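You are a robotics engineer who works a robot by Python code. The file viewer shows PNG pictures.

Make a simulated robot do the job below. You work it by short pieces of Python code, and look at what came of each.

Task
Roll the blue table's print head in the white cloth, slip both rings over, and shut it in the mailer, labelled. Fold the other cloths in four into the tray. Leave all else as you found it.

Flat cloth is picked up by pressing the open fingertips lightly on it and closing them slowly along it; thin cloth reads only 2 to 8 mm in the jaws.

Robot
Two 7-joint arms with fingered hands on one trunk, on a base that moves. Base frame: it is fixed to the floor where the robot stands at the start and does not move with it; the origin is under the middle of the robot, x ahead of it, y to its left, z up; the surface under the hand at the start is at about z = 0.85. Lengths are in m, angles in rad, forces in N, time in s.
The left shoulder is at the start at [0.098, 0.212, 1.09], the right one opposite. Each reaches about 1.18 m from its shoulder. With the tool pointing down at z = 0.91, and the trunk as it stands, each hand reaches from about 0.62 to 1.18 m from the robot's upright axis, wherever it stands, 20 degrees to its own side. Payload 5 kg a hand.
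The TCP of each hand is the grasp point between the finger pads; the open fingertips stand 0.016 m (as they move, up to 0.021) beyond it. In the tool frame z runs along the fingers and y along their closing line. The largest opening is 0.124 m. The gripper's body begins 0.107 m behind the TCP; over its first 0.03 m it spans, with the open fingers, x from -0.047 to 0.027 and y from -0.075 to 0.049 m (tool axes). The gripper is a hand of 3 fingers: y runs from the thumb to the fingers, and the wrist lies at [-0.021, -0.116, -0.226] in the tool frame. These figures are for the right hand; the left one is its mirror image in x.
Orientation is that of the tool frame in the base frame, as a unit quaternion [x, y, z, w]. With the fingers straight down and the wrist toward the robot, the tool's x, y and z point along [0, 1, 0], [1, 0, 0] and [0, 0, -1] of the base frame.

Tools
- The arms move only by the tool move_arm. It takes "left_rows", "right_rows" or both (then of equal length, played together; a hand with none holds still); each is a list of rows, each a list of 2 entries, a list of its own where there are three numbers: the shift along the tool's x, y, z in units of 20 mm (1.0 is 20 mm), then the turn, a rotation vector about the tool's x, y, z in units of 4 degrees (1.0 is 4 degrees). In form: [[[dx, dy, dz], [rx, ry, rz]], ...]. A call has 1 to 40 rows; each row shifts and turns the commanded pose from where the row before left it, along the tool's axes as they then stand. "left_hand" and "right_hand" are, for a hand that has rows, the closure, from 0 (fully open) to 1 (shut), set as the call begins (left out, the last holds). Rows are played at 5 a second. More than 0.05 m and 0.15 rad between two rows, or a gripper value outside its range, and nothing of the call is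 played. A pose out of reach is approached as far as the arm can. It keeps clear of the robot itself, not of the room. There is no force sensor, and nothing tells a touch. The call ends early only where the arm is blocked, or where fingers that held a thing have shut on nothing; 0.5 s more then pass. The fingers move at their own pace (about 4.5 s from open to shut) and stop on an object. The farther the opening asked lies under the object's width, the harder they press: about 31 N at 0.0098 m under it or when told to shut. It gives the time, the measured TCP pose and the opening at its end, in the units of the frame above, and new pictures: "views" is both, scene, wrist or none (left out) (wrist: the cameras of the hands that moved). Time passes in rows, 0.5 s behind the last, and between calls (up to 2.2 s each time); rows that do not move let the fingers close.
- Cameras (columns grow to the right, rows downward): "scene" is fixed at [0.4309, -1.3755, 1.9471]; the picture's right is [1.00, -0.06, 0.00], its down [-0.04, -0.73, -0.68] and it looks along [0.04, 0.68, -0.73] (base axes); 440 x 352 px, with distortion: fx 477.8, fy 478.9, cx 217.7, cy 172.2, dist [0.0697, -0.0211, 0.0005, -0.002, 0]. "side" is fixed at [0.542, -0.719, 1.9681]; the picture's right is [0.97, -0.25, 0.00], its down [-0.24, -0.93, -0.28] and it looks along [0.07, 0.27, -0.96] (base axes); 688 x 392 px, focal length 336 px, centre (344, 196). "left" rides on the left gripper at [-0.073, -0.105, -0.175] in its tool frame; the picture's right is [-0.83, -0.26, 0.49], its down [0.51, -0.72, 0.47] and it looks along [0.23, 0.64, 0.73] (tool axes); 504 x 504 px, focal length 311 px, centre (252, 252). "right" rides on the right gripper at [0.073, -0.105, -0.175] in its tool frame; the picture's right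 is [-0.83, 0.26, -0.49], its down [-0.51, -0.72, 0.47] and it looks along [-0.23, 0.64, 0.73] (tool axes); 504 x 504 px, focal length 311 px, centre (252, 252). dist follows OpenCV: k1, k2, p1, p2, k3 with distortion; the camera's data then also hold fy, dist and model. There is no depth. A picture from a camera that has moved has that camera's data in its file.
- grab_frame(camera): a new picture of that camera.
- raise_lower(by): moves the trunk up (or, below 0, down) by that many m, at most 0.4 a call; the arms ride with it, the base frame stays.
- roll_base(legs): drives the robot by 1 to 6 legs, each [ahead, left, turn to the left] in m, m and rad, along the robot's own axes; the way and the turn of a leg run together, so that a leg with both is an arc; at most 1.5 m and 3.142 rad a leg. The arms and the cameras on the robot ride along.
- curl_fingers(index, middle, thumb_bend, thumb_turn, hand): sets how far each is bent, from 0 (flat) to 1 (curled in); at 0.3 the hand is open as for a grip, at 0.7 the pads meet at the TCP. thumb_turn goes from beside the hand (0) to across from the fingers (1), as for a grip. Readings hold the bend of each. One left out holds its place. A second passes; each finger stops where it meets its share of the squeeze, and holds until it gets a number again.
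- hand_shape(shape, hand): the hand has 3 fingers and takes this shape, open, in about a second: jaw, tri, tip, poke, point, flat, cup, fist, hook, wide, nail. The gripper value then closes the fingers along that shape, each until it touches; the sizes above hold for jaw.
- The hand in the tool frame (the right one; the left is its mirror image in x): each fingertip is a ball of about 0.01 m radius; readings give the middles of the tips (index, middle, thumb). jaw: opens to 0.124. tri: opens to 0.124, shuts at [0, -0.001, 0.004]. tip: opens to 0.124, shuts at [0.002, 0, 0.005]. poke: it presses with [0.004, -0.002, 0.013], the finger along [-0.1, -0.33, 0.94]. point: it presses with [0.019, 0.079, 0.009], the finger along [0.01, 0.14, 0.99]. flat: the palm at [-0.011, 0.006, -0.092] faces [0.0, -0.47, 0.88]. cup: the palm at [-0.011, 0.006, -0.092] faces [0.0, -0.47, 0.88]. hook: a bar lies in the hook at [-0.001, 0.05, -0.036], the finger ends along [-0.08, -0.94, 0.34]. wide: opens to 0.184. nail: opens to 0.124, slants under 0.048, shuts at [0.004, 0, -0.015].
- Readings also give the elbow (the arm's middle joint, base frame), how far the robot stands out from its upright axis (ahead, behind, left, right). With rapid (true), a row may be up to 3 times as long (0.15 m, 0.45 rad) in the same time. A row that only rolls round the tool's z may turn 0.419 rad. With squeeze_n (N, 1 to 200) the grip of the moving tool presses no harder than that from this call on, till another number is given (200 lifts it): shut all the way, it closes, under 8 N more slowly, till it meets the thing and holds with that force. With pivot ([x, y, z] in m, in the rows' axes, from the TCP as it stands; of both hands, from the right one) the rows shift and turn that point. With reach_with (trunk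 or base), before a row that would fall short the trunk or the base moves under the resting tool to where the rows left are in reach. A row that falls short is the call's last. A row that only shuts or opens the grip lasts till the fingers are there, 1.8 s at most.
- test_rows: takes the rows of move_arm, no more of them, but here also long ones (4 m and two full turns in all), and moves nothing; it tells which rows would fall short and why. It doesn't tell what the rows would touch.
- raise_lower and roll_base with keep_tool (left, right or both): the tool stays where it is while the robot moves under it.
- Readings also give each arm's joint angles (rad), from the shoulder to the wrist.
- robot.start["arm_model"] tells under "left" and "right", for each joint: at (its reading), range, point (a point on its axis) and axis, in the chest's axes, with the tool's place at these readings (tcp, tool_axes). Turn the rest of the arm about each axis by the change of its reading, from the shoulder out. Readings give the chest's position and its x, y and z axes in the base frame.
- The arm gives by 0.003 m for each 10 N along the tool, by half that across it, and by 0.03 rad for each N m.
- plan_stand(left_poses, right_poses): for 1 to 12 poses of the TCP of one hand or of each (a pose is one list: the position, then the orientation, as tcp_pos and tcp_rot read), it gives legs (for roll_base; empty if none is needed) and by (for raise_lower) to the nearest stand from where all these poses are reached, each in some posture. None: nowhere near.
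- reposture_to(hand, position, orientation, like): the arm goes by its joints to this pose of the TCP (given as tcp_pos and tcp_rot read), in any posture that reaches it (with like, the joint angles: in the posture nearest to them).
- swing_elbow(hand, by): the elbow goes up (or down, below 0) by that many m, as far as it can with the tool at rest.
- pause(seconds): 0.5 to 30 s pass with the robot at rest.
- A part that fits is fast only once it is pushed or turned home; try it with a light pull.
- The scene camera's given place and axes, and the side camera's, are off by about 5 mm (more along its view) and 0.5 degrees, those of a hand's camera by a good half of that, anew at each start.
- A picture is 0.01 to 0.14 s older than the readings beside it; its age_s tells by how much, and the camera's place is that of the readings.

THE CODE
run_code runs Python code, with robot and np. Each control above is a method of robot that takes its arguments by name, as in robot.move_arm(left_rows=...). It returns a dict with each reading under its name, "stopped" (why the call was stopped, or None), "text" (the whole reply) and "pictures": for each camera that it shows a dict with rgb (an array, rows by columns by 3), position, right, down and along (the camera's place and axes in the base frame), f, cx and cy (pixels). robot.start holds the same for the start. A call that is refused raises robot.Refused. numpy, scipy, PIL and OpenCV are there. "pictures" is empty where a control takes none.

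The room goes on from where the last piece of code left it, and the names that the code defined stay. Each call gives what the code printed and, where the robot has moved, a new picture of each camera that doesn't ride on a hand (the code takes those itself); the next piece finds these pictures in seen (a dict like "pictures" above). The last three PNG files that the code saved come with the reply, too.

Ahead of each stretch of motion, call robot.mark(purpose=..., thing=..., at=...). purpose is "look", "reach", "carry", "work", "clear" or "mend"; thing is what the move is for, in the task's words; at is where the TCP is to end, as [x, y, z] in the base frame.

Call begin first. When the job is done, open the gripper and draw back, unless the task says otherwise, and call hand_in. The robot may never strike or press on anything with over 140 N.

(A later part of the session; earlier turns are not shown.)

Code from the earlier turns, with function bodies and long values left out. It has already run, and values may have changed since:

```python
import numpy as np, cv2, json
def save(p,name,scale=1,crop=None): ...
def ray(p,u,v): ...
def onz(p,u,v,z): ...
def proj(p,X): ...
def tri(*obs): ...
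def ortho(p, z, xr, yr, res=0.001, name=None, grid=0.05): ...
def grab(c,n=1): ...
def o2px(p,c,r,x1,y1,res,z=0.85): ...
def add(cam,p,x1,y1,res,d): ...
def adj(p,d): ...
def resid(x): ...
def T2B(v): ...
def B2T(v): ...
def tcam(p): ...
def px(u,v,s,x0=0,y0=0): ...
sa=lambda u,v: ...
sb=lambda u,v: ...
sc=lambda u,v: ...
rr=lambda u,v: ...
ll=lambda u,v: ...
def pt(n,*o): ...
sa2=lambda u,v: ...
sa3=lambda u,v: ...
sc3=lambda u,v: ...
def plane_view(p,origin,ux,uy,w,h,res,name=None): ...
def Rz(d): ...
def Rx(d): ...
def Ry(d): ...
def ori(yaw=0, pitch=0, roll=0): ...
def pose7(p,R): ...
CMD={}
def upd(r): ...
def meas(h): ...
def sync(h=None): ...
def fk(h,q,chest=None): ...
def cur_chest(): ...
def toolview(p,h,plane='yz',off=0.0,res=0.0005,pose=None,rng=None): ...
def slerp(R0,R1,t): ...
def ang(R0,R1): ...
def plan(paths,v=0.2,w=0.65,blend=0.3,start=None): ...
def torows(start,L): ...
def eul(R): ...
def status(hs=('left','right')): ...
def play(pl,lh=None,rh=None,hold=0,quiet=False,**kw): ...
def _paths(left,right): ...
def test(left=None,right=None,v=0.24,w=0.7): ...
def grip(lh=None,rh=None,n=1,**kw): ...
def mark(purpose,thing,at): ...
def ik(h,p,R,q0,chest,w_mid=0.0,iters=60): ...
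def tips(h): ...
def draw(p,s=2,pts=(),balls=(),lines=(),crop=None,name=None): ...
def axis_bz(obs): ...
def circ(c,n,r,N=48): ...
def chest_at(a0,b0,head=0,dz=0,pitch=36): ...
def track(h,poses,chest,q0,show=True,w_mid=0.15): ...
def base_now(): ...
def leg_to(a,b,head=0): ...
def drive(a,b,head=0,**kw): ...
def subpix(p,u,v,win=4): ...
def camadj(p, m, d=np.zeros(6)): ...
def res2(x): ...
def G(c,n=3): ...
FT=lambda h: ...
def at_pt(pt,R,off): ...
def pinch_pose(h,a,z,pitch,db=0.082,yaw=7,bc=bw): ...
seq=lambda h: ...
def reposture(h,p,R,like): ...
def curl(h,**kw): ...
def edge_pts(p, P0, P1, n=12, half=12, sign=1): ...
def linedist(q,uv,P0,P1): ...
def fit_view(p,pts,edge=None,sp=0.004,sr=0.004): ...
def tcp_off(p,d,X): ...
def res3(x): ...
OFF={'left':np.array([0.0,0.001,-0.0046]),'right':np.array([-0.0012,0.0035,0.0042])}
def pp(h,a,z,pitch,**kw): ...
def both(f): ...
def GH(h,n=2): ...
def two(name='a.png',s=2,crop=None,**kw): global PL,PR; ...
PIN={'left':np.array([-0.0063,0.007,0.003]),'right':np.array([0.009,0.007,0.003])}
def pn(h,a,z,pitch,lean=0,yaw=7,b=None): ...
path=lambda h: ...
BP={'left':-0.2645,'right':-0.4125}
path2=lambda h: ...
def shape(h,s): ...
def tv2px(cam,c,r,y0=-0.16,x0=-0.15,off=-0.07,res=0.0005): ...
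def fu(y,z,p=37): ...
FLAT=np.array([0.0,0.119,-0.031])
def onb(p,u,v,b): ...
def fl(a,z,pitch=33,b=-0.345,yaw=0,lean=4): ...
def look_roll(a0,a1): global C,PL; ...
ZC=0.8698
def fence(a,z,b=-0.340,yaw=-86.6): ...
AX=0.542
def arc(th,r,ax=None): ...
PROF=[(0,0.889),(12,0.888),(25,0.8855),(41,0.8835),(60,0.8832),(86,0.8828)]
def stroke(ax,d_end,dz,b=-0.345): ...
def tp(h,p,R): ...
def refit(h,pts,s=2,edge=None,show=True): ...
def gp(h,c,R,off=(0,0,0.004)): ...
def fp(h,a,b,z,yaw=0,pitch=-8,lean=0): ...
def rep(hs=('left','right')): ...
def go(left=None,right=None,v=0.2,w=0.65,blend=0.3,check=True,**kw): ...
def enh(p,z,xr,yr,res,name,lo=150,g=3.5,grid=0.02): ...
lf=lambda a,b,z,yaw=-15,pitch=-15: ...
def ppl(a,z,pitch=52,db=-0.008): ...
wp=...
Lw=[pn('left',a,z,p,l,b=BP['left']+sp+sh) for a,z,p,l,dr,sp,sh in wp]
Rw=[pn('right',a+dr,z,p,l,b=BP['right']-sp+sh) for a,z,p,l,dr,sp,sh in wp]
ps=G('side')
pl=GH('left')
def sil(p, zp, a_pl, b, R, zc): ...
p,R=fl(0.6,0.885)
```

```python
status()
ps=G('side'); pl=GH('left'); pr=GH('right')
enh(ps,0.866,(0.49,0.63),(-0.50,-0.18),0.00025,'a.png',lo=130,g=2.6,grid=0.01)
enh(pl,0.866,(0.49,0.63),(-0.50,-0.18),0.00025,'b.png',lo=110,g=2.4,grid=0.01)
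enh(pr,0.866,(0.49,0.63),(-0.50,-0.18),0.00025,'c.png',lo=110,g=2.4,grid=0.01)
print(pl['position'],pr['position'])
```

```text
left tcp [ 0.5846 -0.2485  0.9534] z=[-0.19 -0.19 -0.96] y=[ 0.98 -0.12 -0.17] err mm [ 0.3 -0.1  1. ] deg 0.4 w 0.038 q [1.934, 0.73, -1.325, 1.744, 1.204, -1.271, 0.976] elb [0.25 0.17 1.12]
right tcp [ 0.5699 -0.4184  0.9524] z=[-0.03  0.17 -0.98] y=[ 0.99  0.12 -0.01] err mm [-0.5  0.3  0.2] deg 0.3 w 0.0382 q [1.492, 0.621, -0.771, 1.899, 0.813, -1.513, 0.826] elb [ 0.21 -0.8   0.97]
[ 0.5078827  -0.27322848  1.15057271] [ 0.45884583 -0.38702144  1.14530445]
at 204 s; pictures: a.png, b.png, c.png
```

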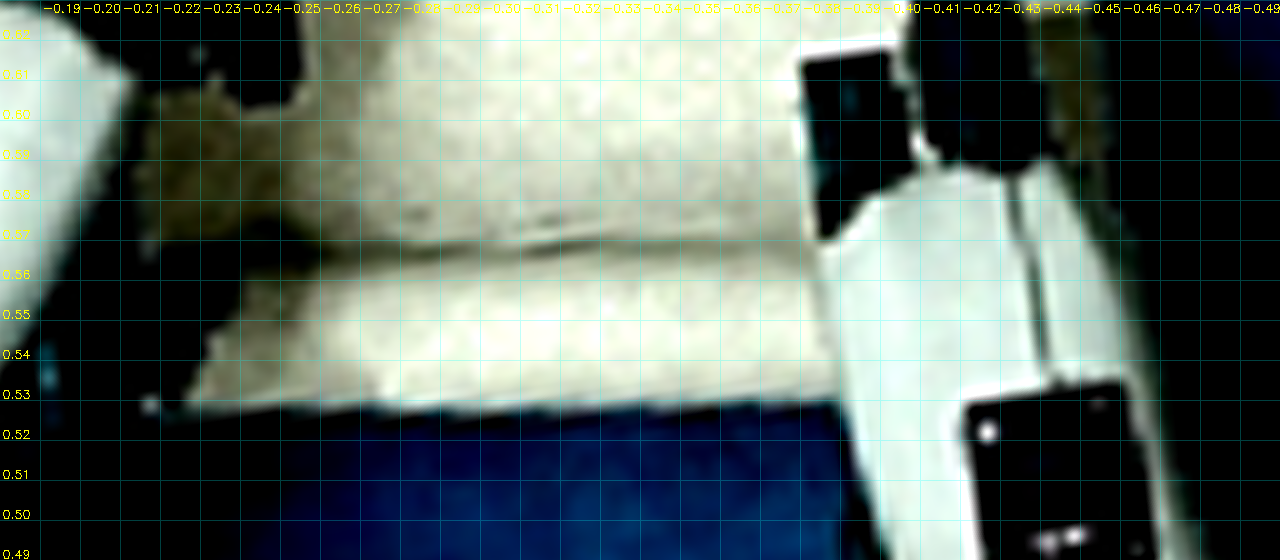

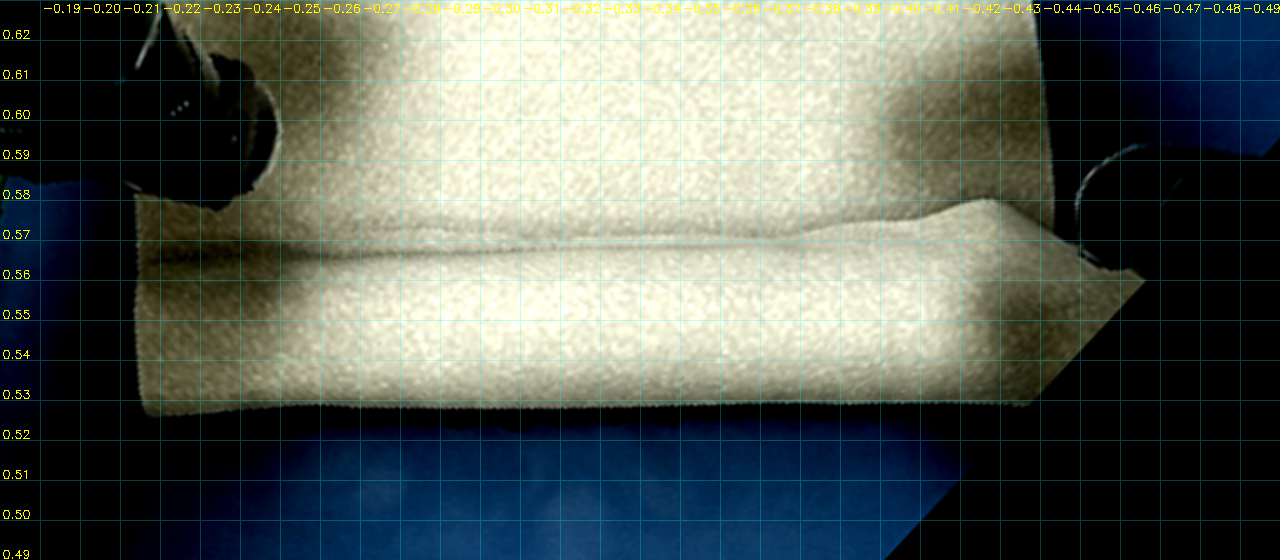

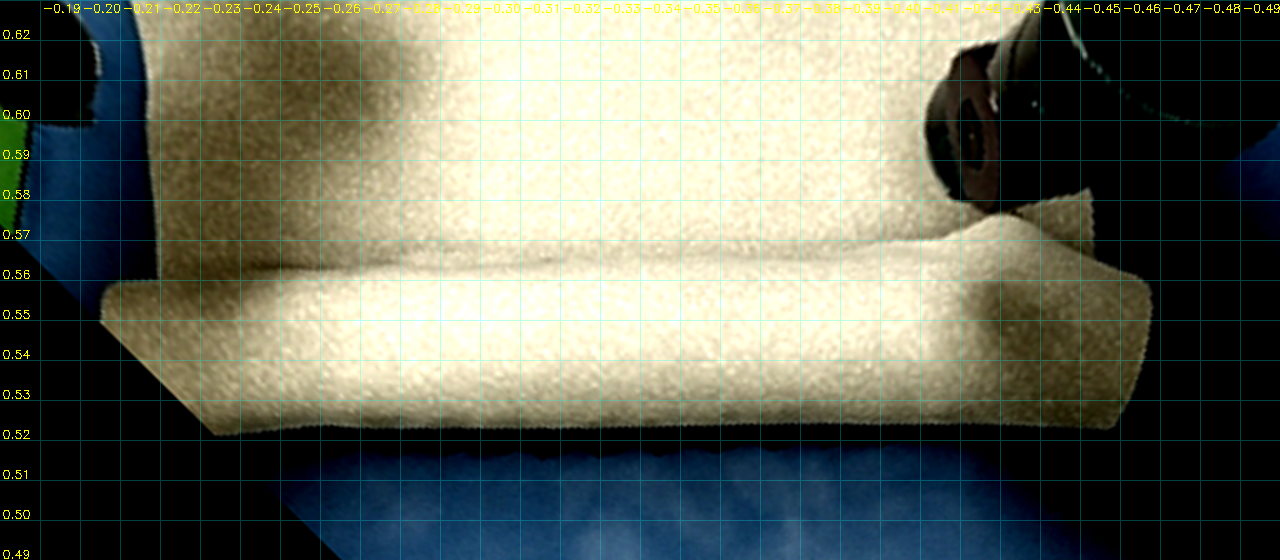

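```python
AX=0.547
mark('reach','white cloth over the print head, to roll it',fl(AX,0.889)[0])
print([np.round(x[0],4) for x in (arc(200,0.0275),arc(284,0.0275))])
shape('right','flat')
curl('right',index=0,middle=0,thumb_bend=0,thumb_turn=0)
print(tips('right')+OFF['right'])
t=test(left=[fence(0.62,0.95,b=-0.30,yaw=-45),fence(0.60,0.93)],right=[fl(0.575,0.975,pitch=20,b=-0.37),fl(AX,0.915)])
```

```text
[array([ 0.5594, -0.3407,  0.9048]), array([ 0.5767, -0.3407,  0.8723])]
right flat None [0.02, 0.03, 0.33, 0.11] [[0.0151, 0.1171, -0.0282], [-0.0164, 0.1261, -0.0183], [0.0587, 0.0655, -0.0562]] 0.119
right curl None [0.0, 0.0, 0.33, 0.05] [[0.0163, 0.12, -0.0301], [-0.015, 0.1341, -0.028], [0.1276, -0.0045, -0.0853]] 0.1602
[[ 0.68660136 -0.38978775  0.98857762]
 [ 0.70425283 -0.41829207  0.98090694]
 [ 0.55129188 -0.30579844  1.06322425]]
test(11 rows, step 1): every row is in reach
left fingertips at the last pose, as now bent (base frame): [[0.427, -0.566, 0.936], [0.449, -0.574, 0.936], [0.45, -0.518, 0.937]]
right fingertips at the last pose, as now bent (base frame): [[0.398, -0.503, 0.912], [0.4, -0.537, 0.916], [0.311, -0.35, 0.899]]
at 206 s; pictures: scene, side
```

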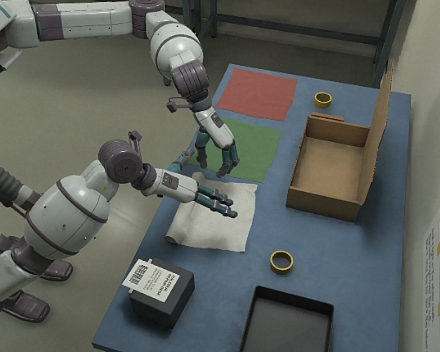

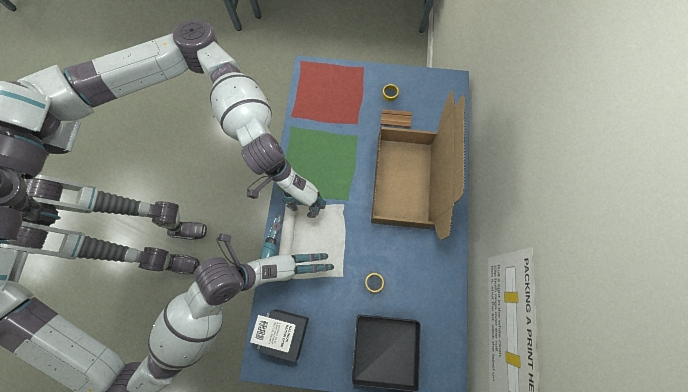

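```python
cl=CMD['left']
go(right=[fl(0.60,0.955,pitch=20,b=-0.37),fl(AX,0.912)],left=[pn('left',0.62,0.955,-10,8,b=-0.245),fence(0.63,0.955,b=-0.28,yaw=-40)],v=0.18,lh=0.15)
go(right=[fl(AX,0.895),fl(AX,0.889)],left=[fence(0.60,0.935,b=-0.33,yaw=-75),fence(0.575,0.915)],v=0.10)
print(tips('right')+OFF['right']); print(tips('left')+OFF['left'])
look_roll(0.47,0.66)
```

```text
rows 10 t 208.7
left tcp [ 0.6312 -0.2788  0.9655] z=[ 0.02 -0.01 -1.  ] y=[ 0.76 -0.64  0.02] err mm [-0.5 -0.6  1.3] deg 0.6 w 0.106 q [1.951, 0.656, -1.332, 1.621, 1.281, -1.077, 0.267] elb [0.27 0.15 1.13]
right tcp [ 0.4638 -0.3417  0.818 ] z=[ 0.54  0.07 -0.84] y=[ 0.84 -0.03  0.54] err mm [-1.5  0.5  0.8] deg 0.6 w 0.2112 q [1.115, 0.597, -1.11, 2.217, -0.335, -1.405, 1.281] elb [ 0.11 -0.78  0.85]
rows 8 t 210.8
left tcp [ 0.5781 -0.3411  0.9258] z=[ 0.01 -0.01 -1.  ] y=[ 0.06 -1.    0.01] err mm [ 0.2 -0.3  1.6] deg 0.6 w 0.106 q [1.862, 0.538, -1.26, 1.48, 1.726, -1.187, -0.67] elb [0.29 0.1  1.09]
right tcp [ 0.4641 -0.3416  0.7957] z=[ 0.54  0.06 -0.84] y=[ 0.84 -0.03  0.54] err mm [-1.2  0.6  1.5] deg 0.4 w 0.2114 q [1.098, 0.6, -1.131, 2.185, -0.372, -1.374, 1.314] elb [ 0.1  -0.79  0.84]
[[ 0.54674728 -0.32808144  0.89182845]
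 [ 0.56043662 -0.35929619  0.89487665]
 [ 0.35395693 -0.21060797  0.87173353]]
[[ 0.57375982 -0.40268896  0.9178623 ]
 [ 0.59726532 -0.40192045  0.91676653]
 [ 0.57498024 -0.27721993  0.91556396]]
at 211 s; pictures: scene, side, a.png, b.png, c.png
```

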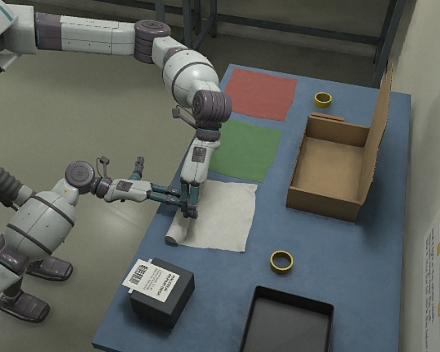

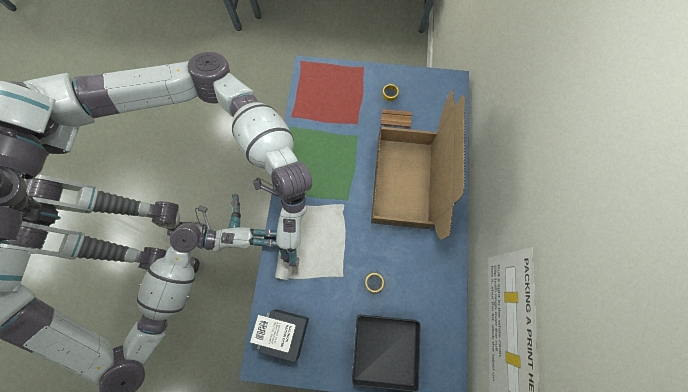

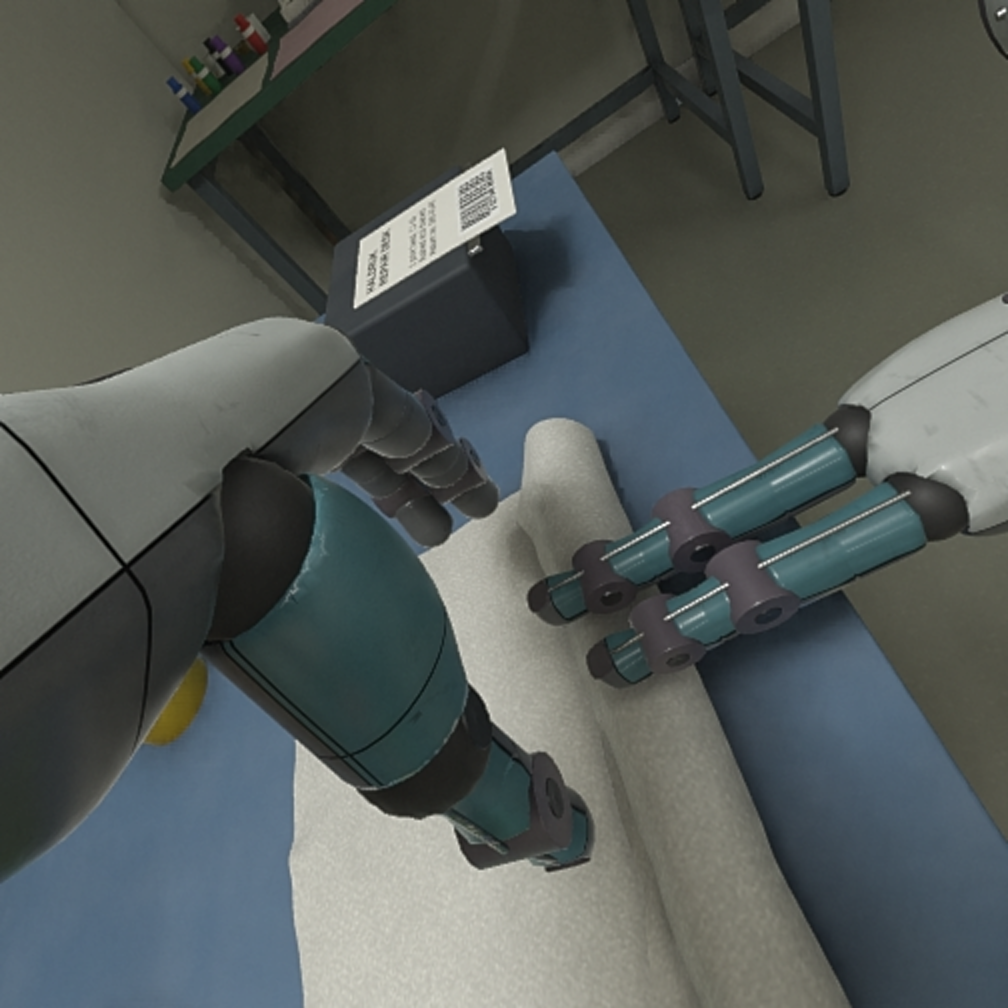

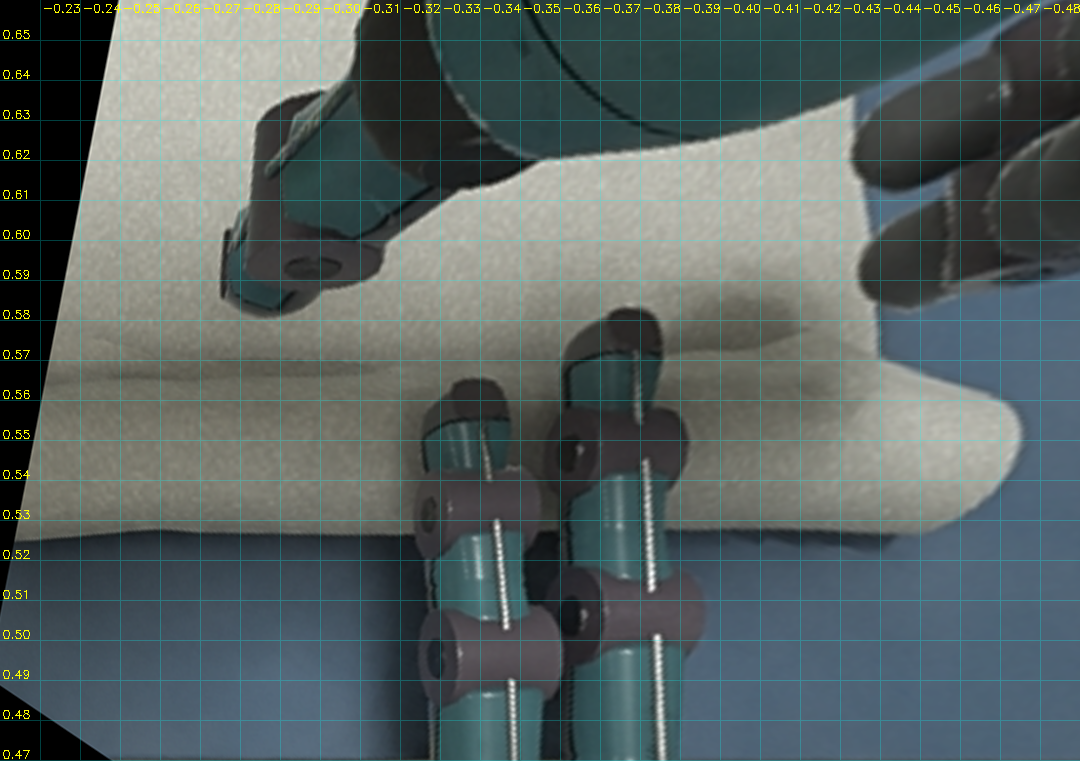

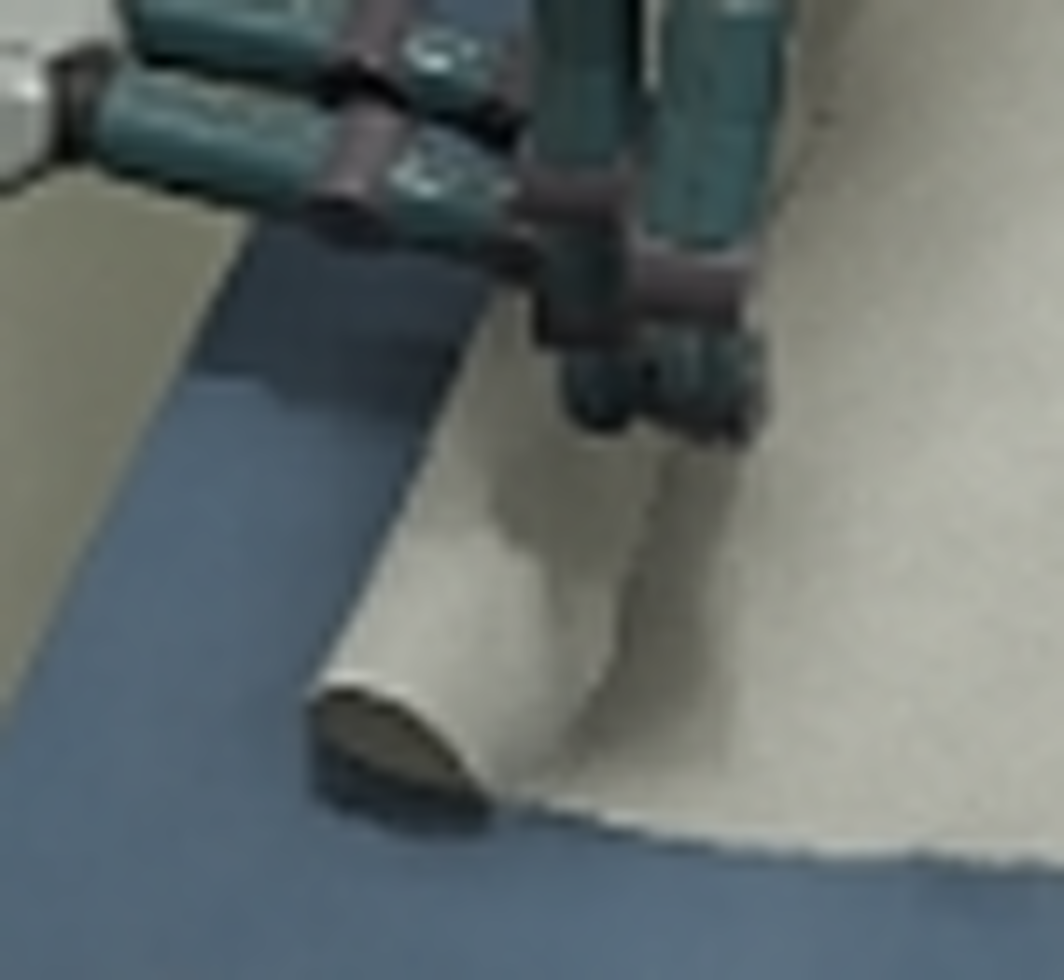

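```python
AX=0.546
mark('work','white cloth, tuck its edge under the print head',arc(284,0.0275)[0])
go(left=[arc(205,0.034)]+[arc(th,0.0275) for th in (215,230,245,260,272,284)],v=0.035)
print(tips('left')+OFF['left'])
look_roll(0.47,0.66)
```

```text
rows 11 t 213.7
left tcp [ 0.5766 -0.3409  0.874 ] z=[ 0.01 -0.01 -1.  ] y=[ 0.06 -1.    0.01] err mm [ 0.9 -0.2  1.7] deg 0.3 w 0.1056 q [1.812, 0.534, -1.29, 1.468, 1.7, -1.14, -0.7] elb [0.28 0.1  1.07]
[[ 0.5723151  -0.40250309  0.86561426]
 [ 0.59581491 -0.40167949  0.86443933]
 [ 0.57349606 -0.27569756  0.86493322]]
at 214 s; pictures: scene, side, a.png, b.png, c.png
```

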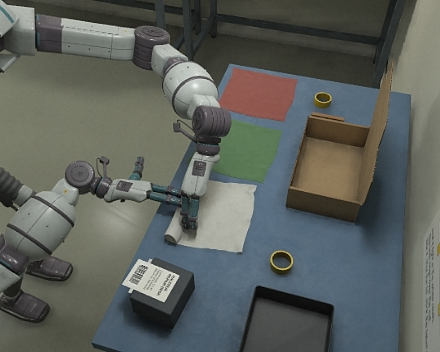

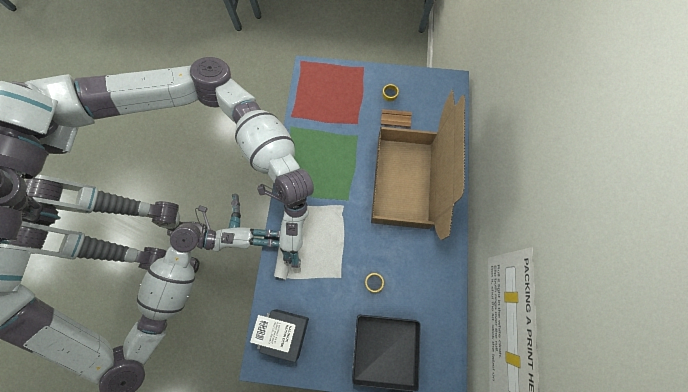

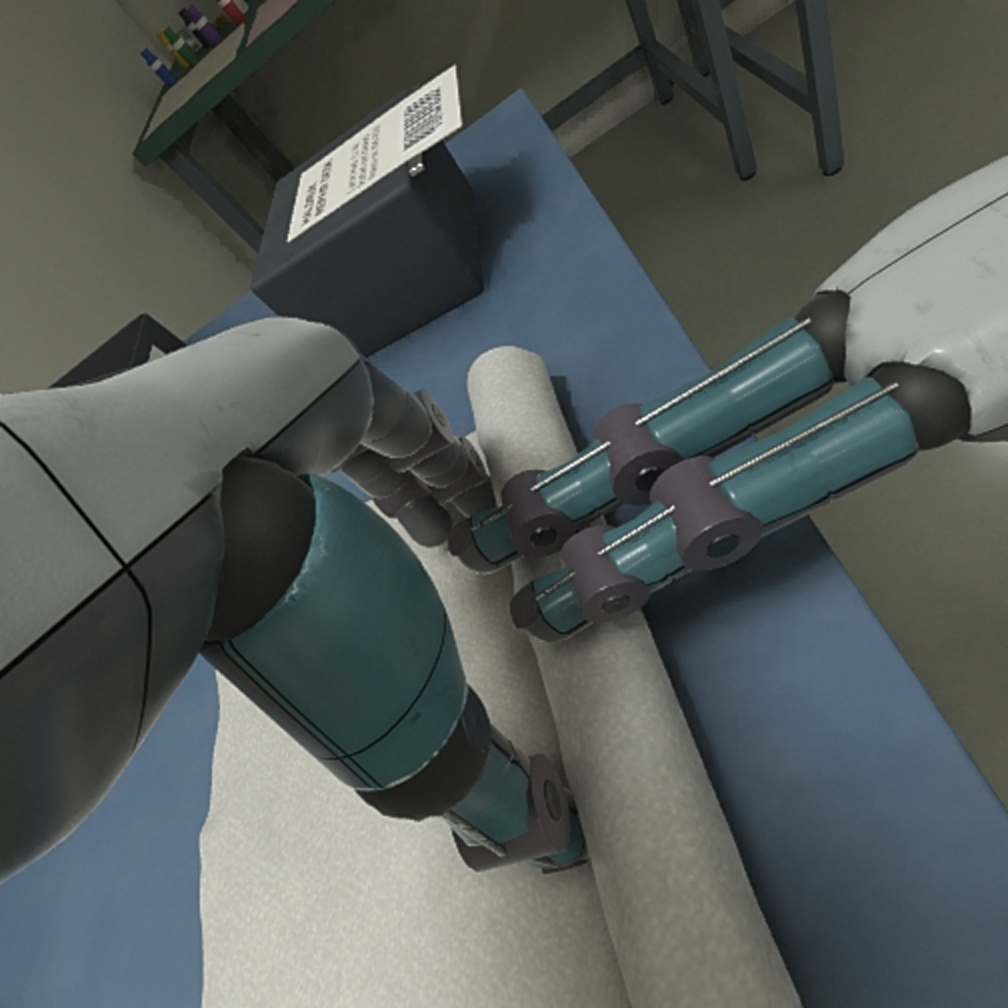

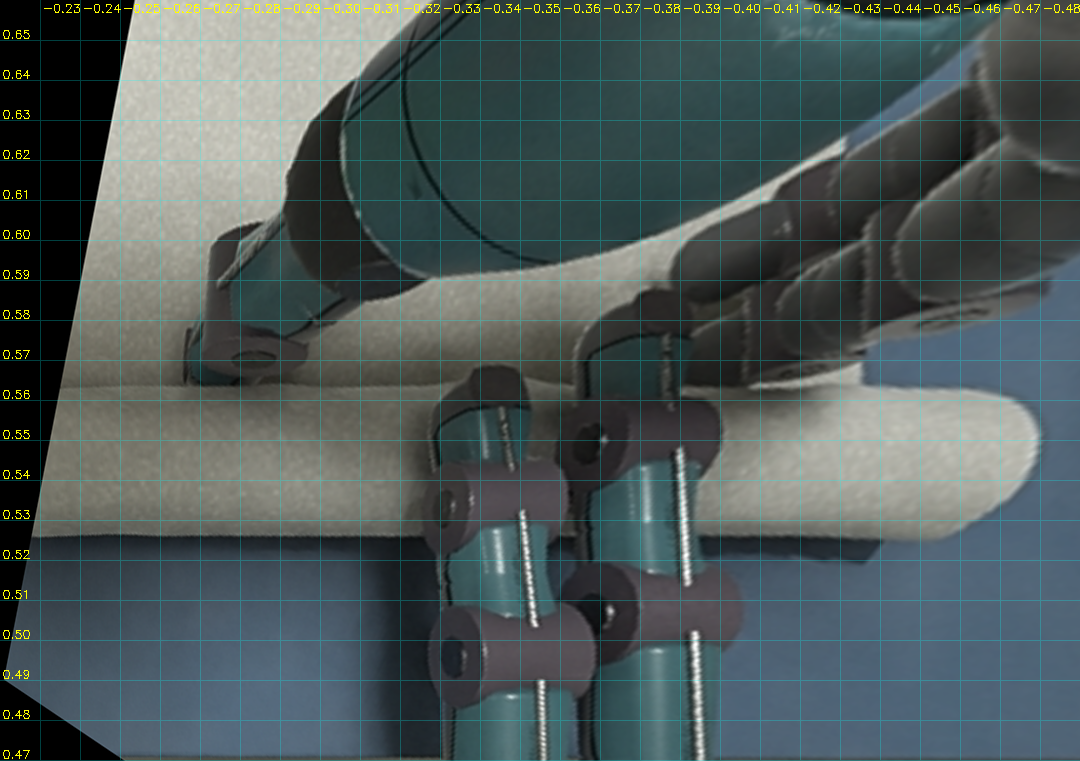

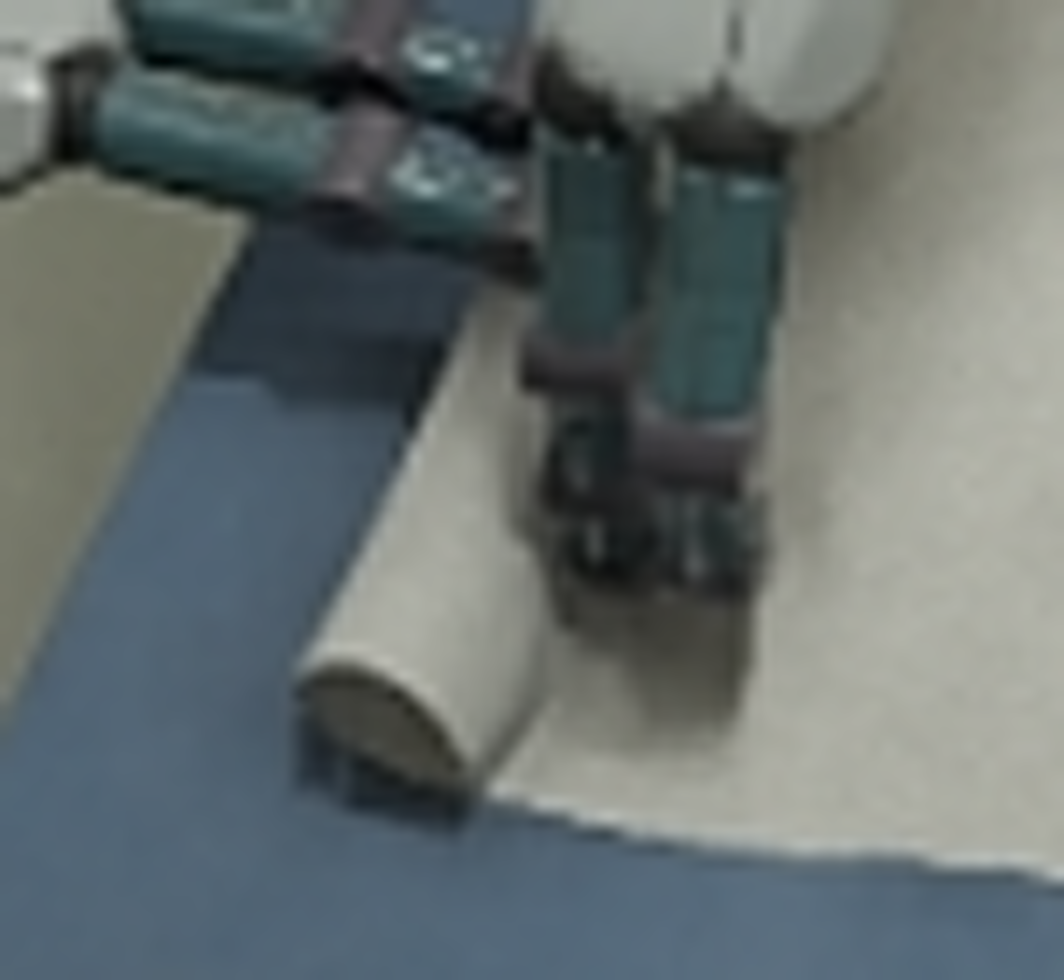

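```python
mark('work','white cloth, roll the print head in it',fl(0.574,0.887)[0])
go(right=[fl(0.559,0.8884)],left=[fence(0.579,0.8635)],v=0.02)
look_roll(0.47,0.66)
```

```text
rows 5 t 215.3
left tcp [ 0.5818 -0.3407  0.8738] z=[ 0.01 -0.01 -1.  ] y=[ 0.06 -1.    0.01] err mm [-0.2  0.1  1.1] deg 0.3 w 0.108 q [1.812, 0.527, -1.286, 1.449, 1.703, -1.145, -0.712] elb [0.28 0.09 1.07]
right tcp [ 0.4761 -0.3413  0.7952] z=[ 0.54  0.06 -0.84] y=[ 0.84 -0.03  0.54] err mm [-1.1  0.8  1.6] deg 0.5 w 0.2114 q [1.108, 0.593, -1.121, 2.161, -0.358, -1.356, 1.309] elb [ 0.11 -0.78  0.84]
at 215 s; pictures: scene, side, a.png, b.png, c.png
```

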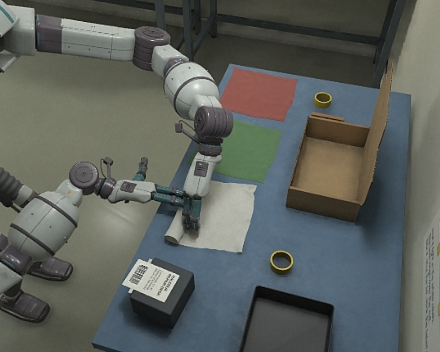

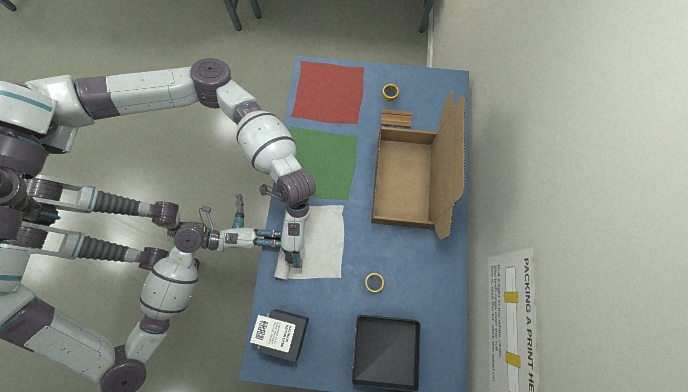

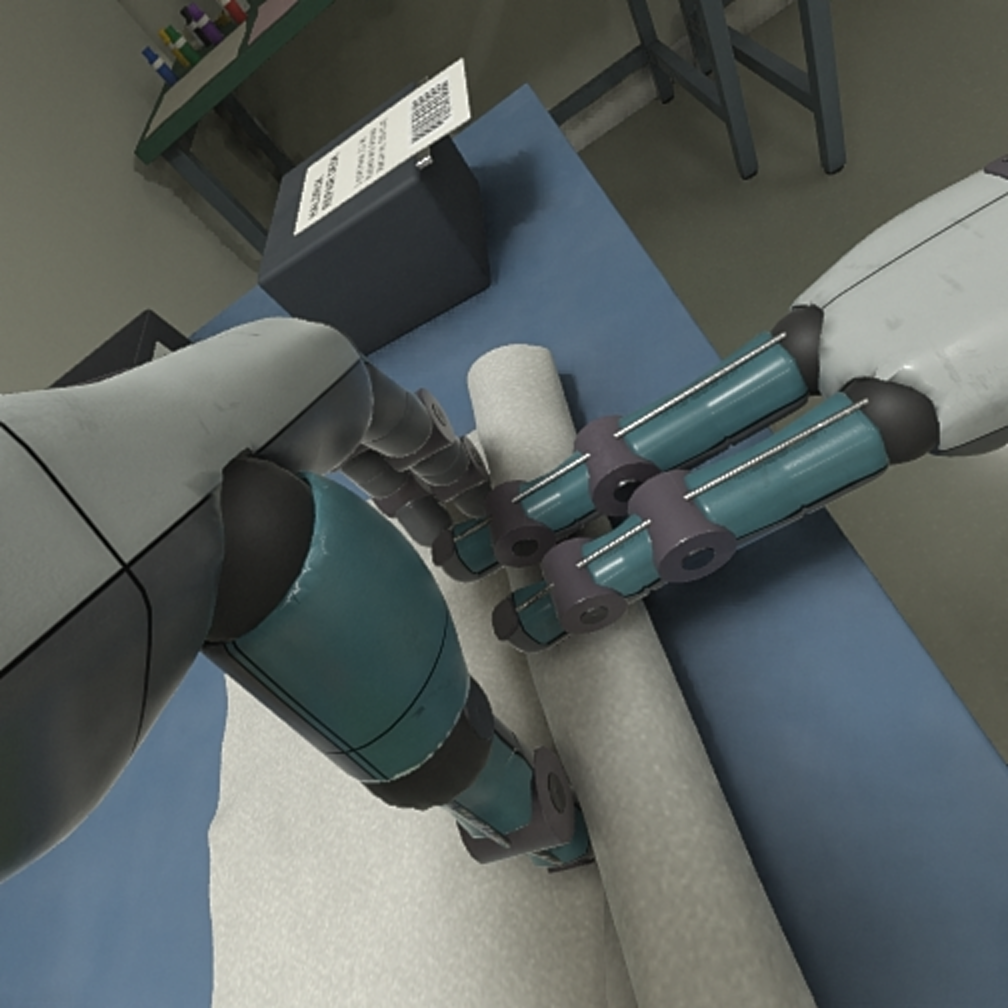

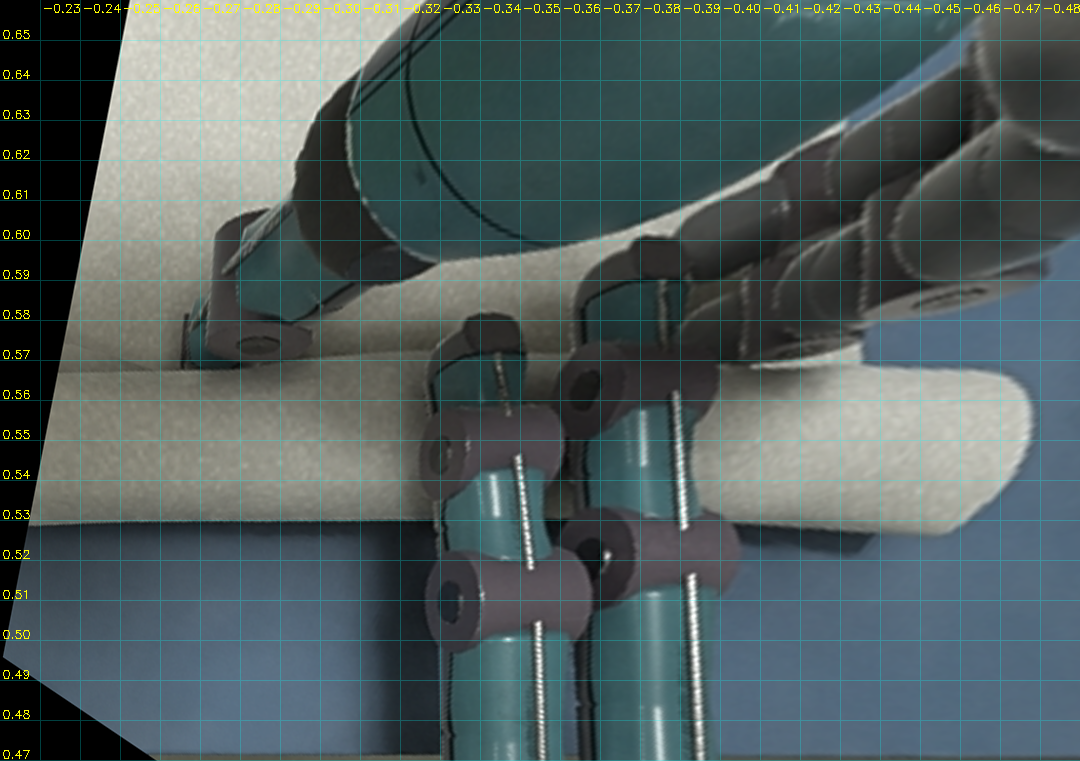

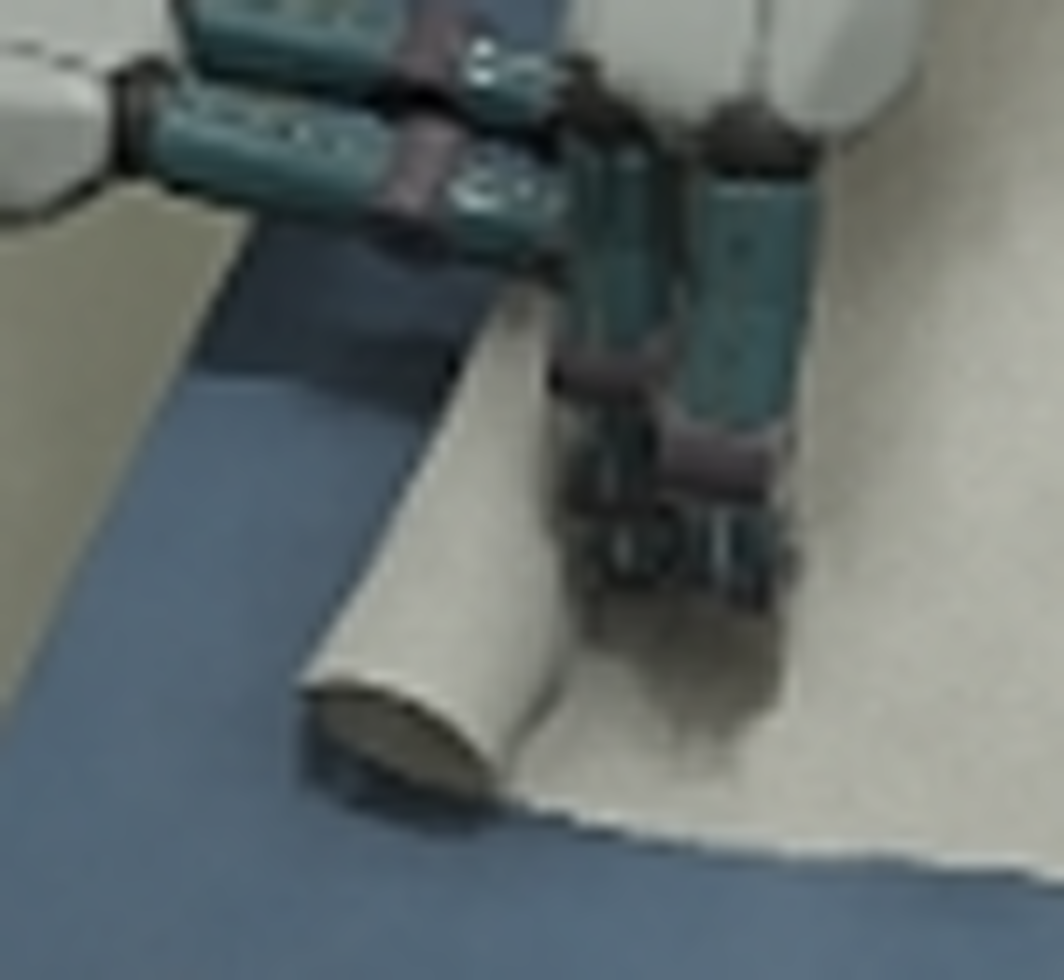

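```python
pl=GH('left',4); ps=G('side',4); pr=GH('right',3)
enh(pl,0.852,(0.51,0.62),(-0.38,-0.20),0.00015,'a.png',lo=70,g=2.6,grid=0.01)
enh(ps,0.852,(0.50,0.63),(-0.32,-0.17),0.00015,'b.png',lo=110,g=2.4,grid=0.01)
save(pr,'c.png',2)
```

```text
at 215 s; pictures: a.png, b.png, c.png
```

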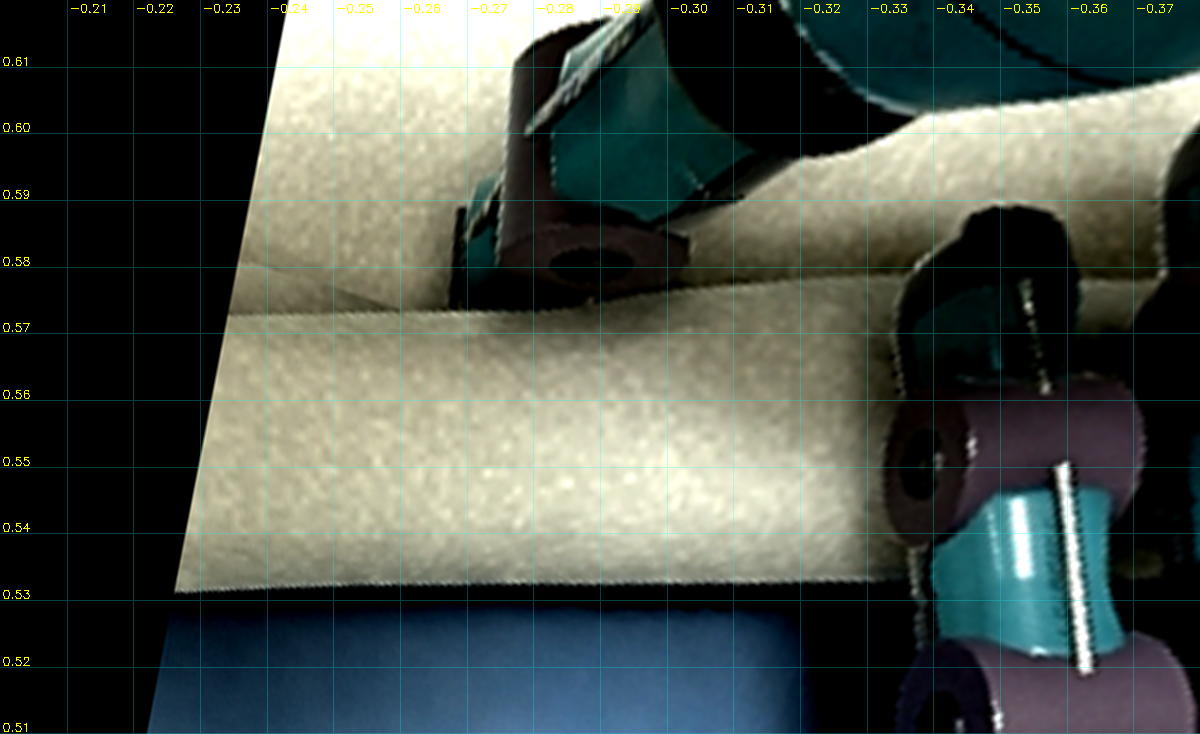

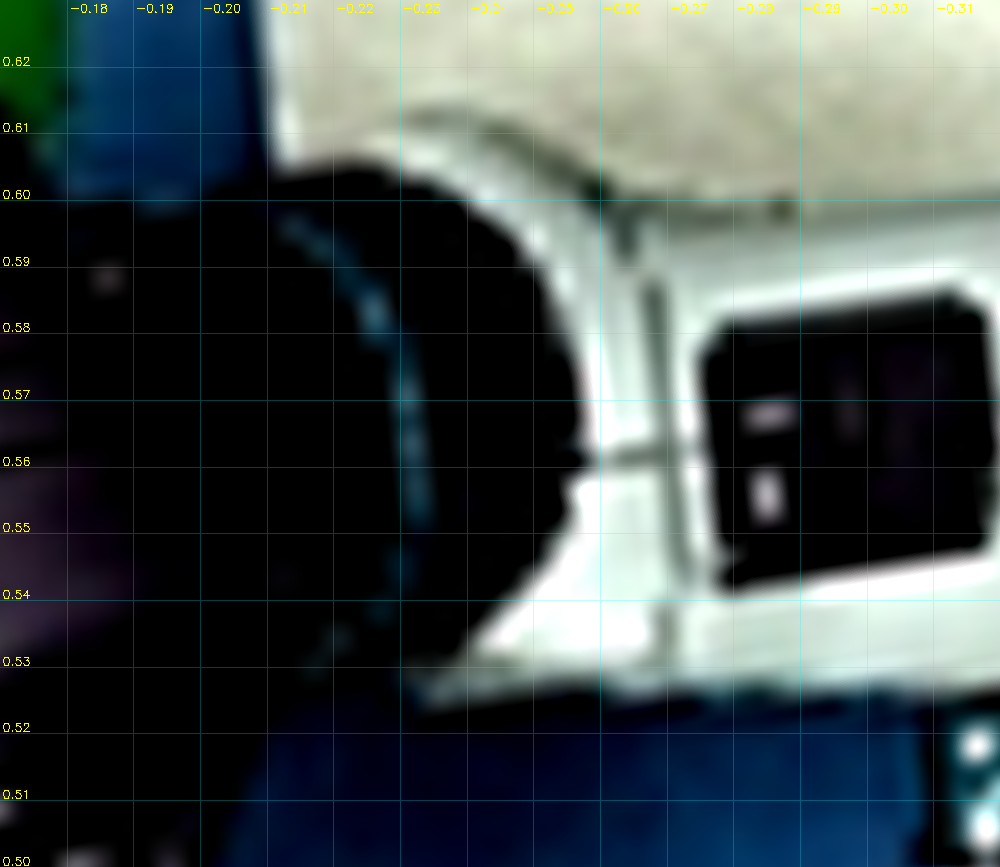

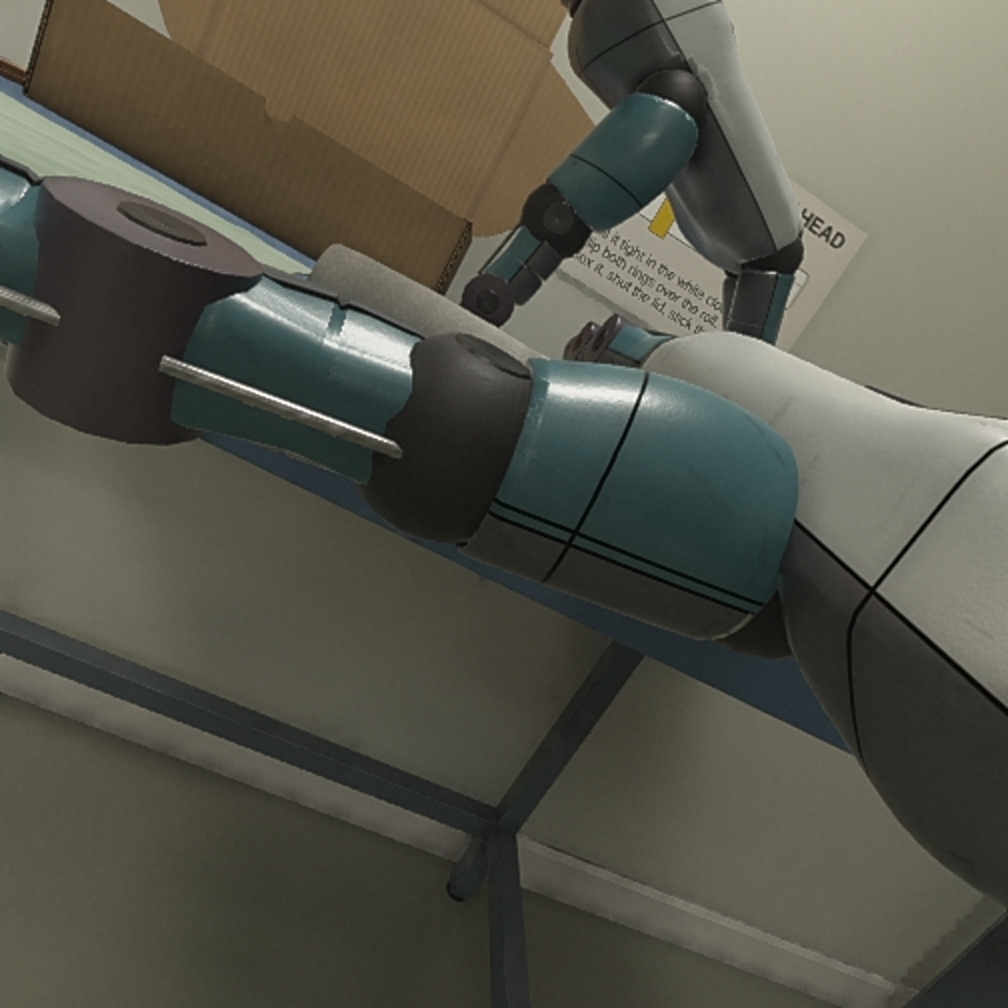

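```python
go(right=[fl(0.574,0.8872)],left=[fence(0.5855,0.8635)],v=0.02)
look_roll(0.47,0.66)
```

```text
rows 6 t 216.8
left tcp [ 0.5891 -0.3406  0.8732] z=[ 0.01 -0.01 -1.  ] y=[ 0.06 -1.    0.01] err mm [0.6 0.1 0.5] deg 0.3 w 0.0992 q [1.812, 0.515, -1.283, 1.422, 1.707, -1.148, -0.73] elb [0.29 0.09 1.07]
right tcp [ 0.4908 -0.3414  0.7941] z=[ 0.54  0.06 -0.84] y=[ 0.84 -0.03  0.54] err mm [-1.5  0.7  1.7] deg 0.3 w 0.2112 q [1.124, 0.59, -1.121, 2.128, -0.347, -1.333, 1.318] elb [ 0.11 -0.78  0.85]
at 217 s; pictures: scene, side, a.png, b.png, c.png
```

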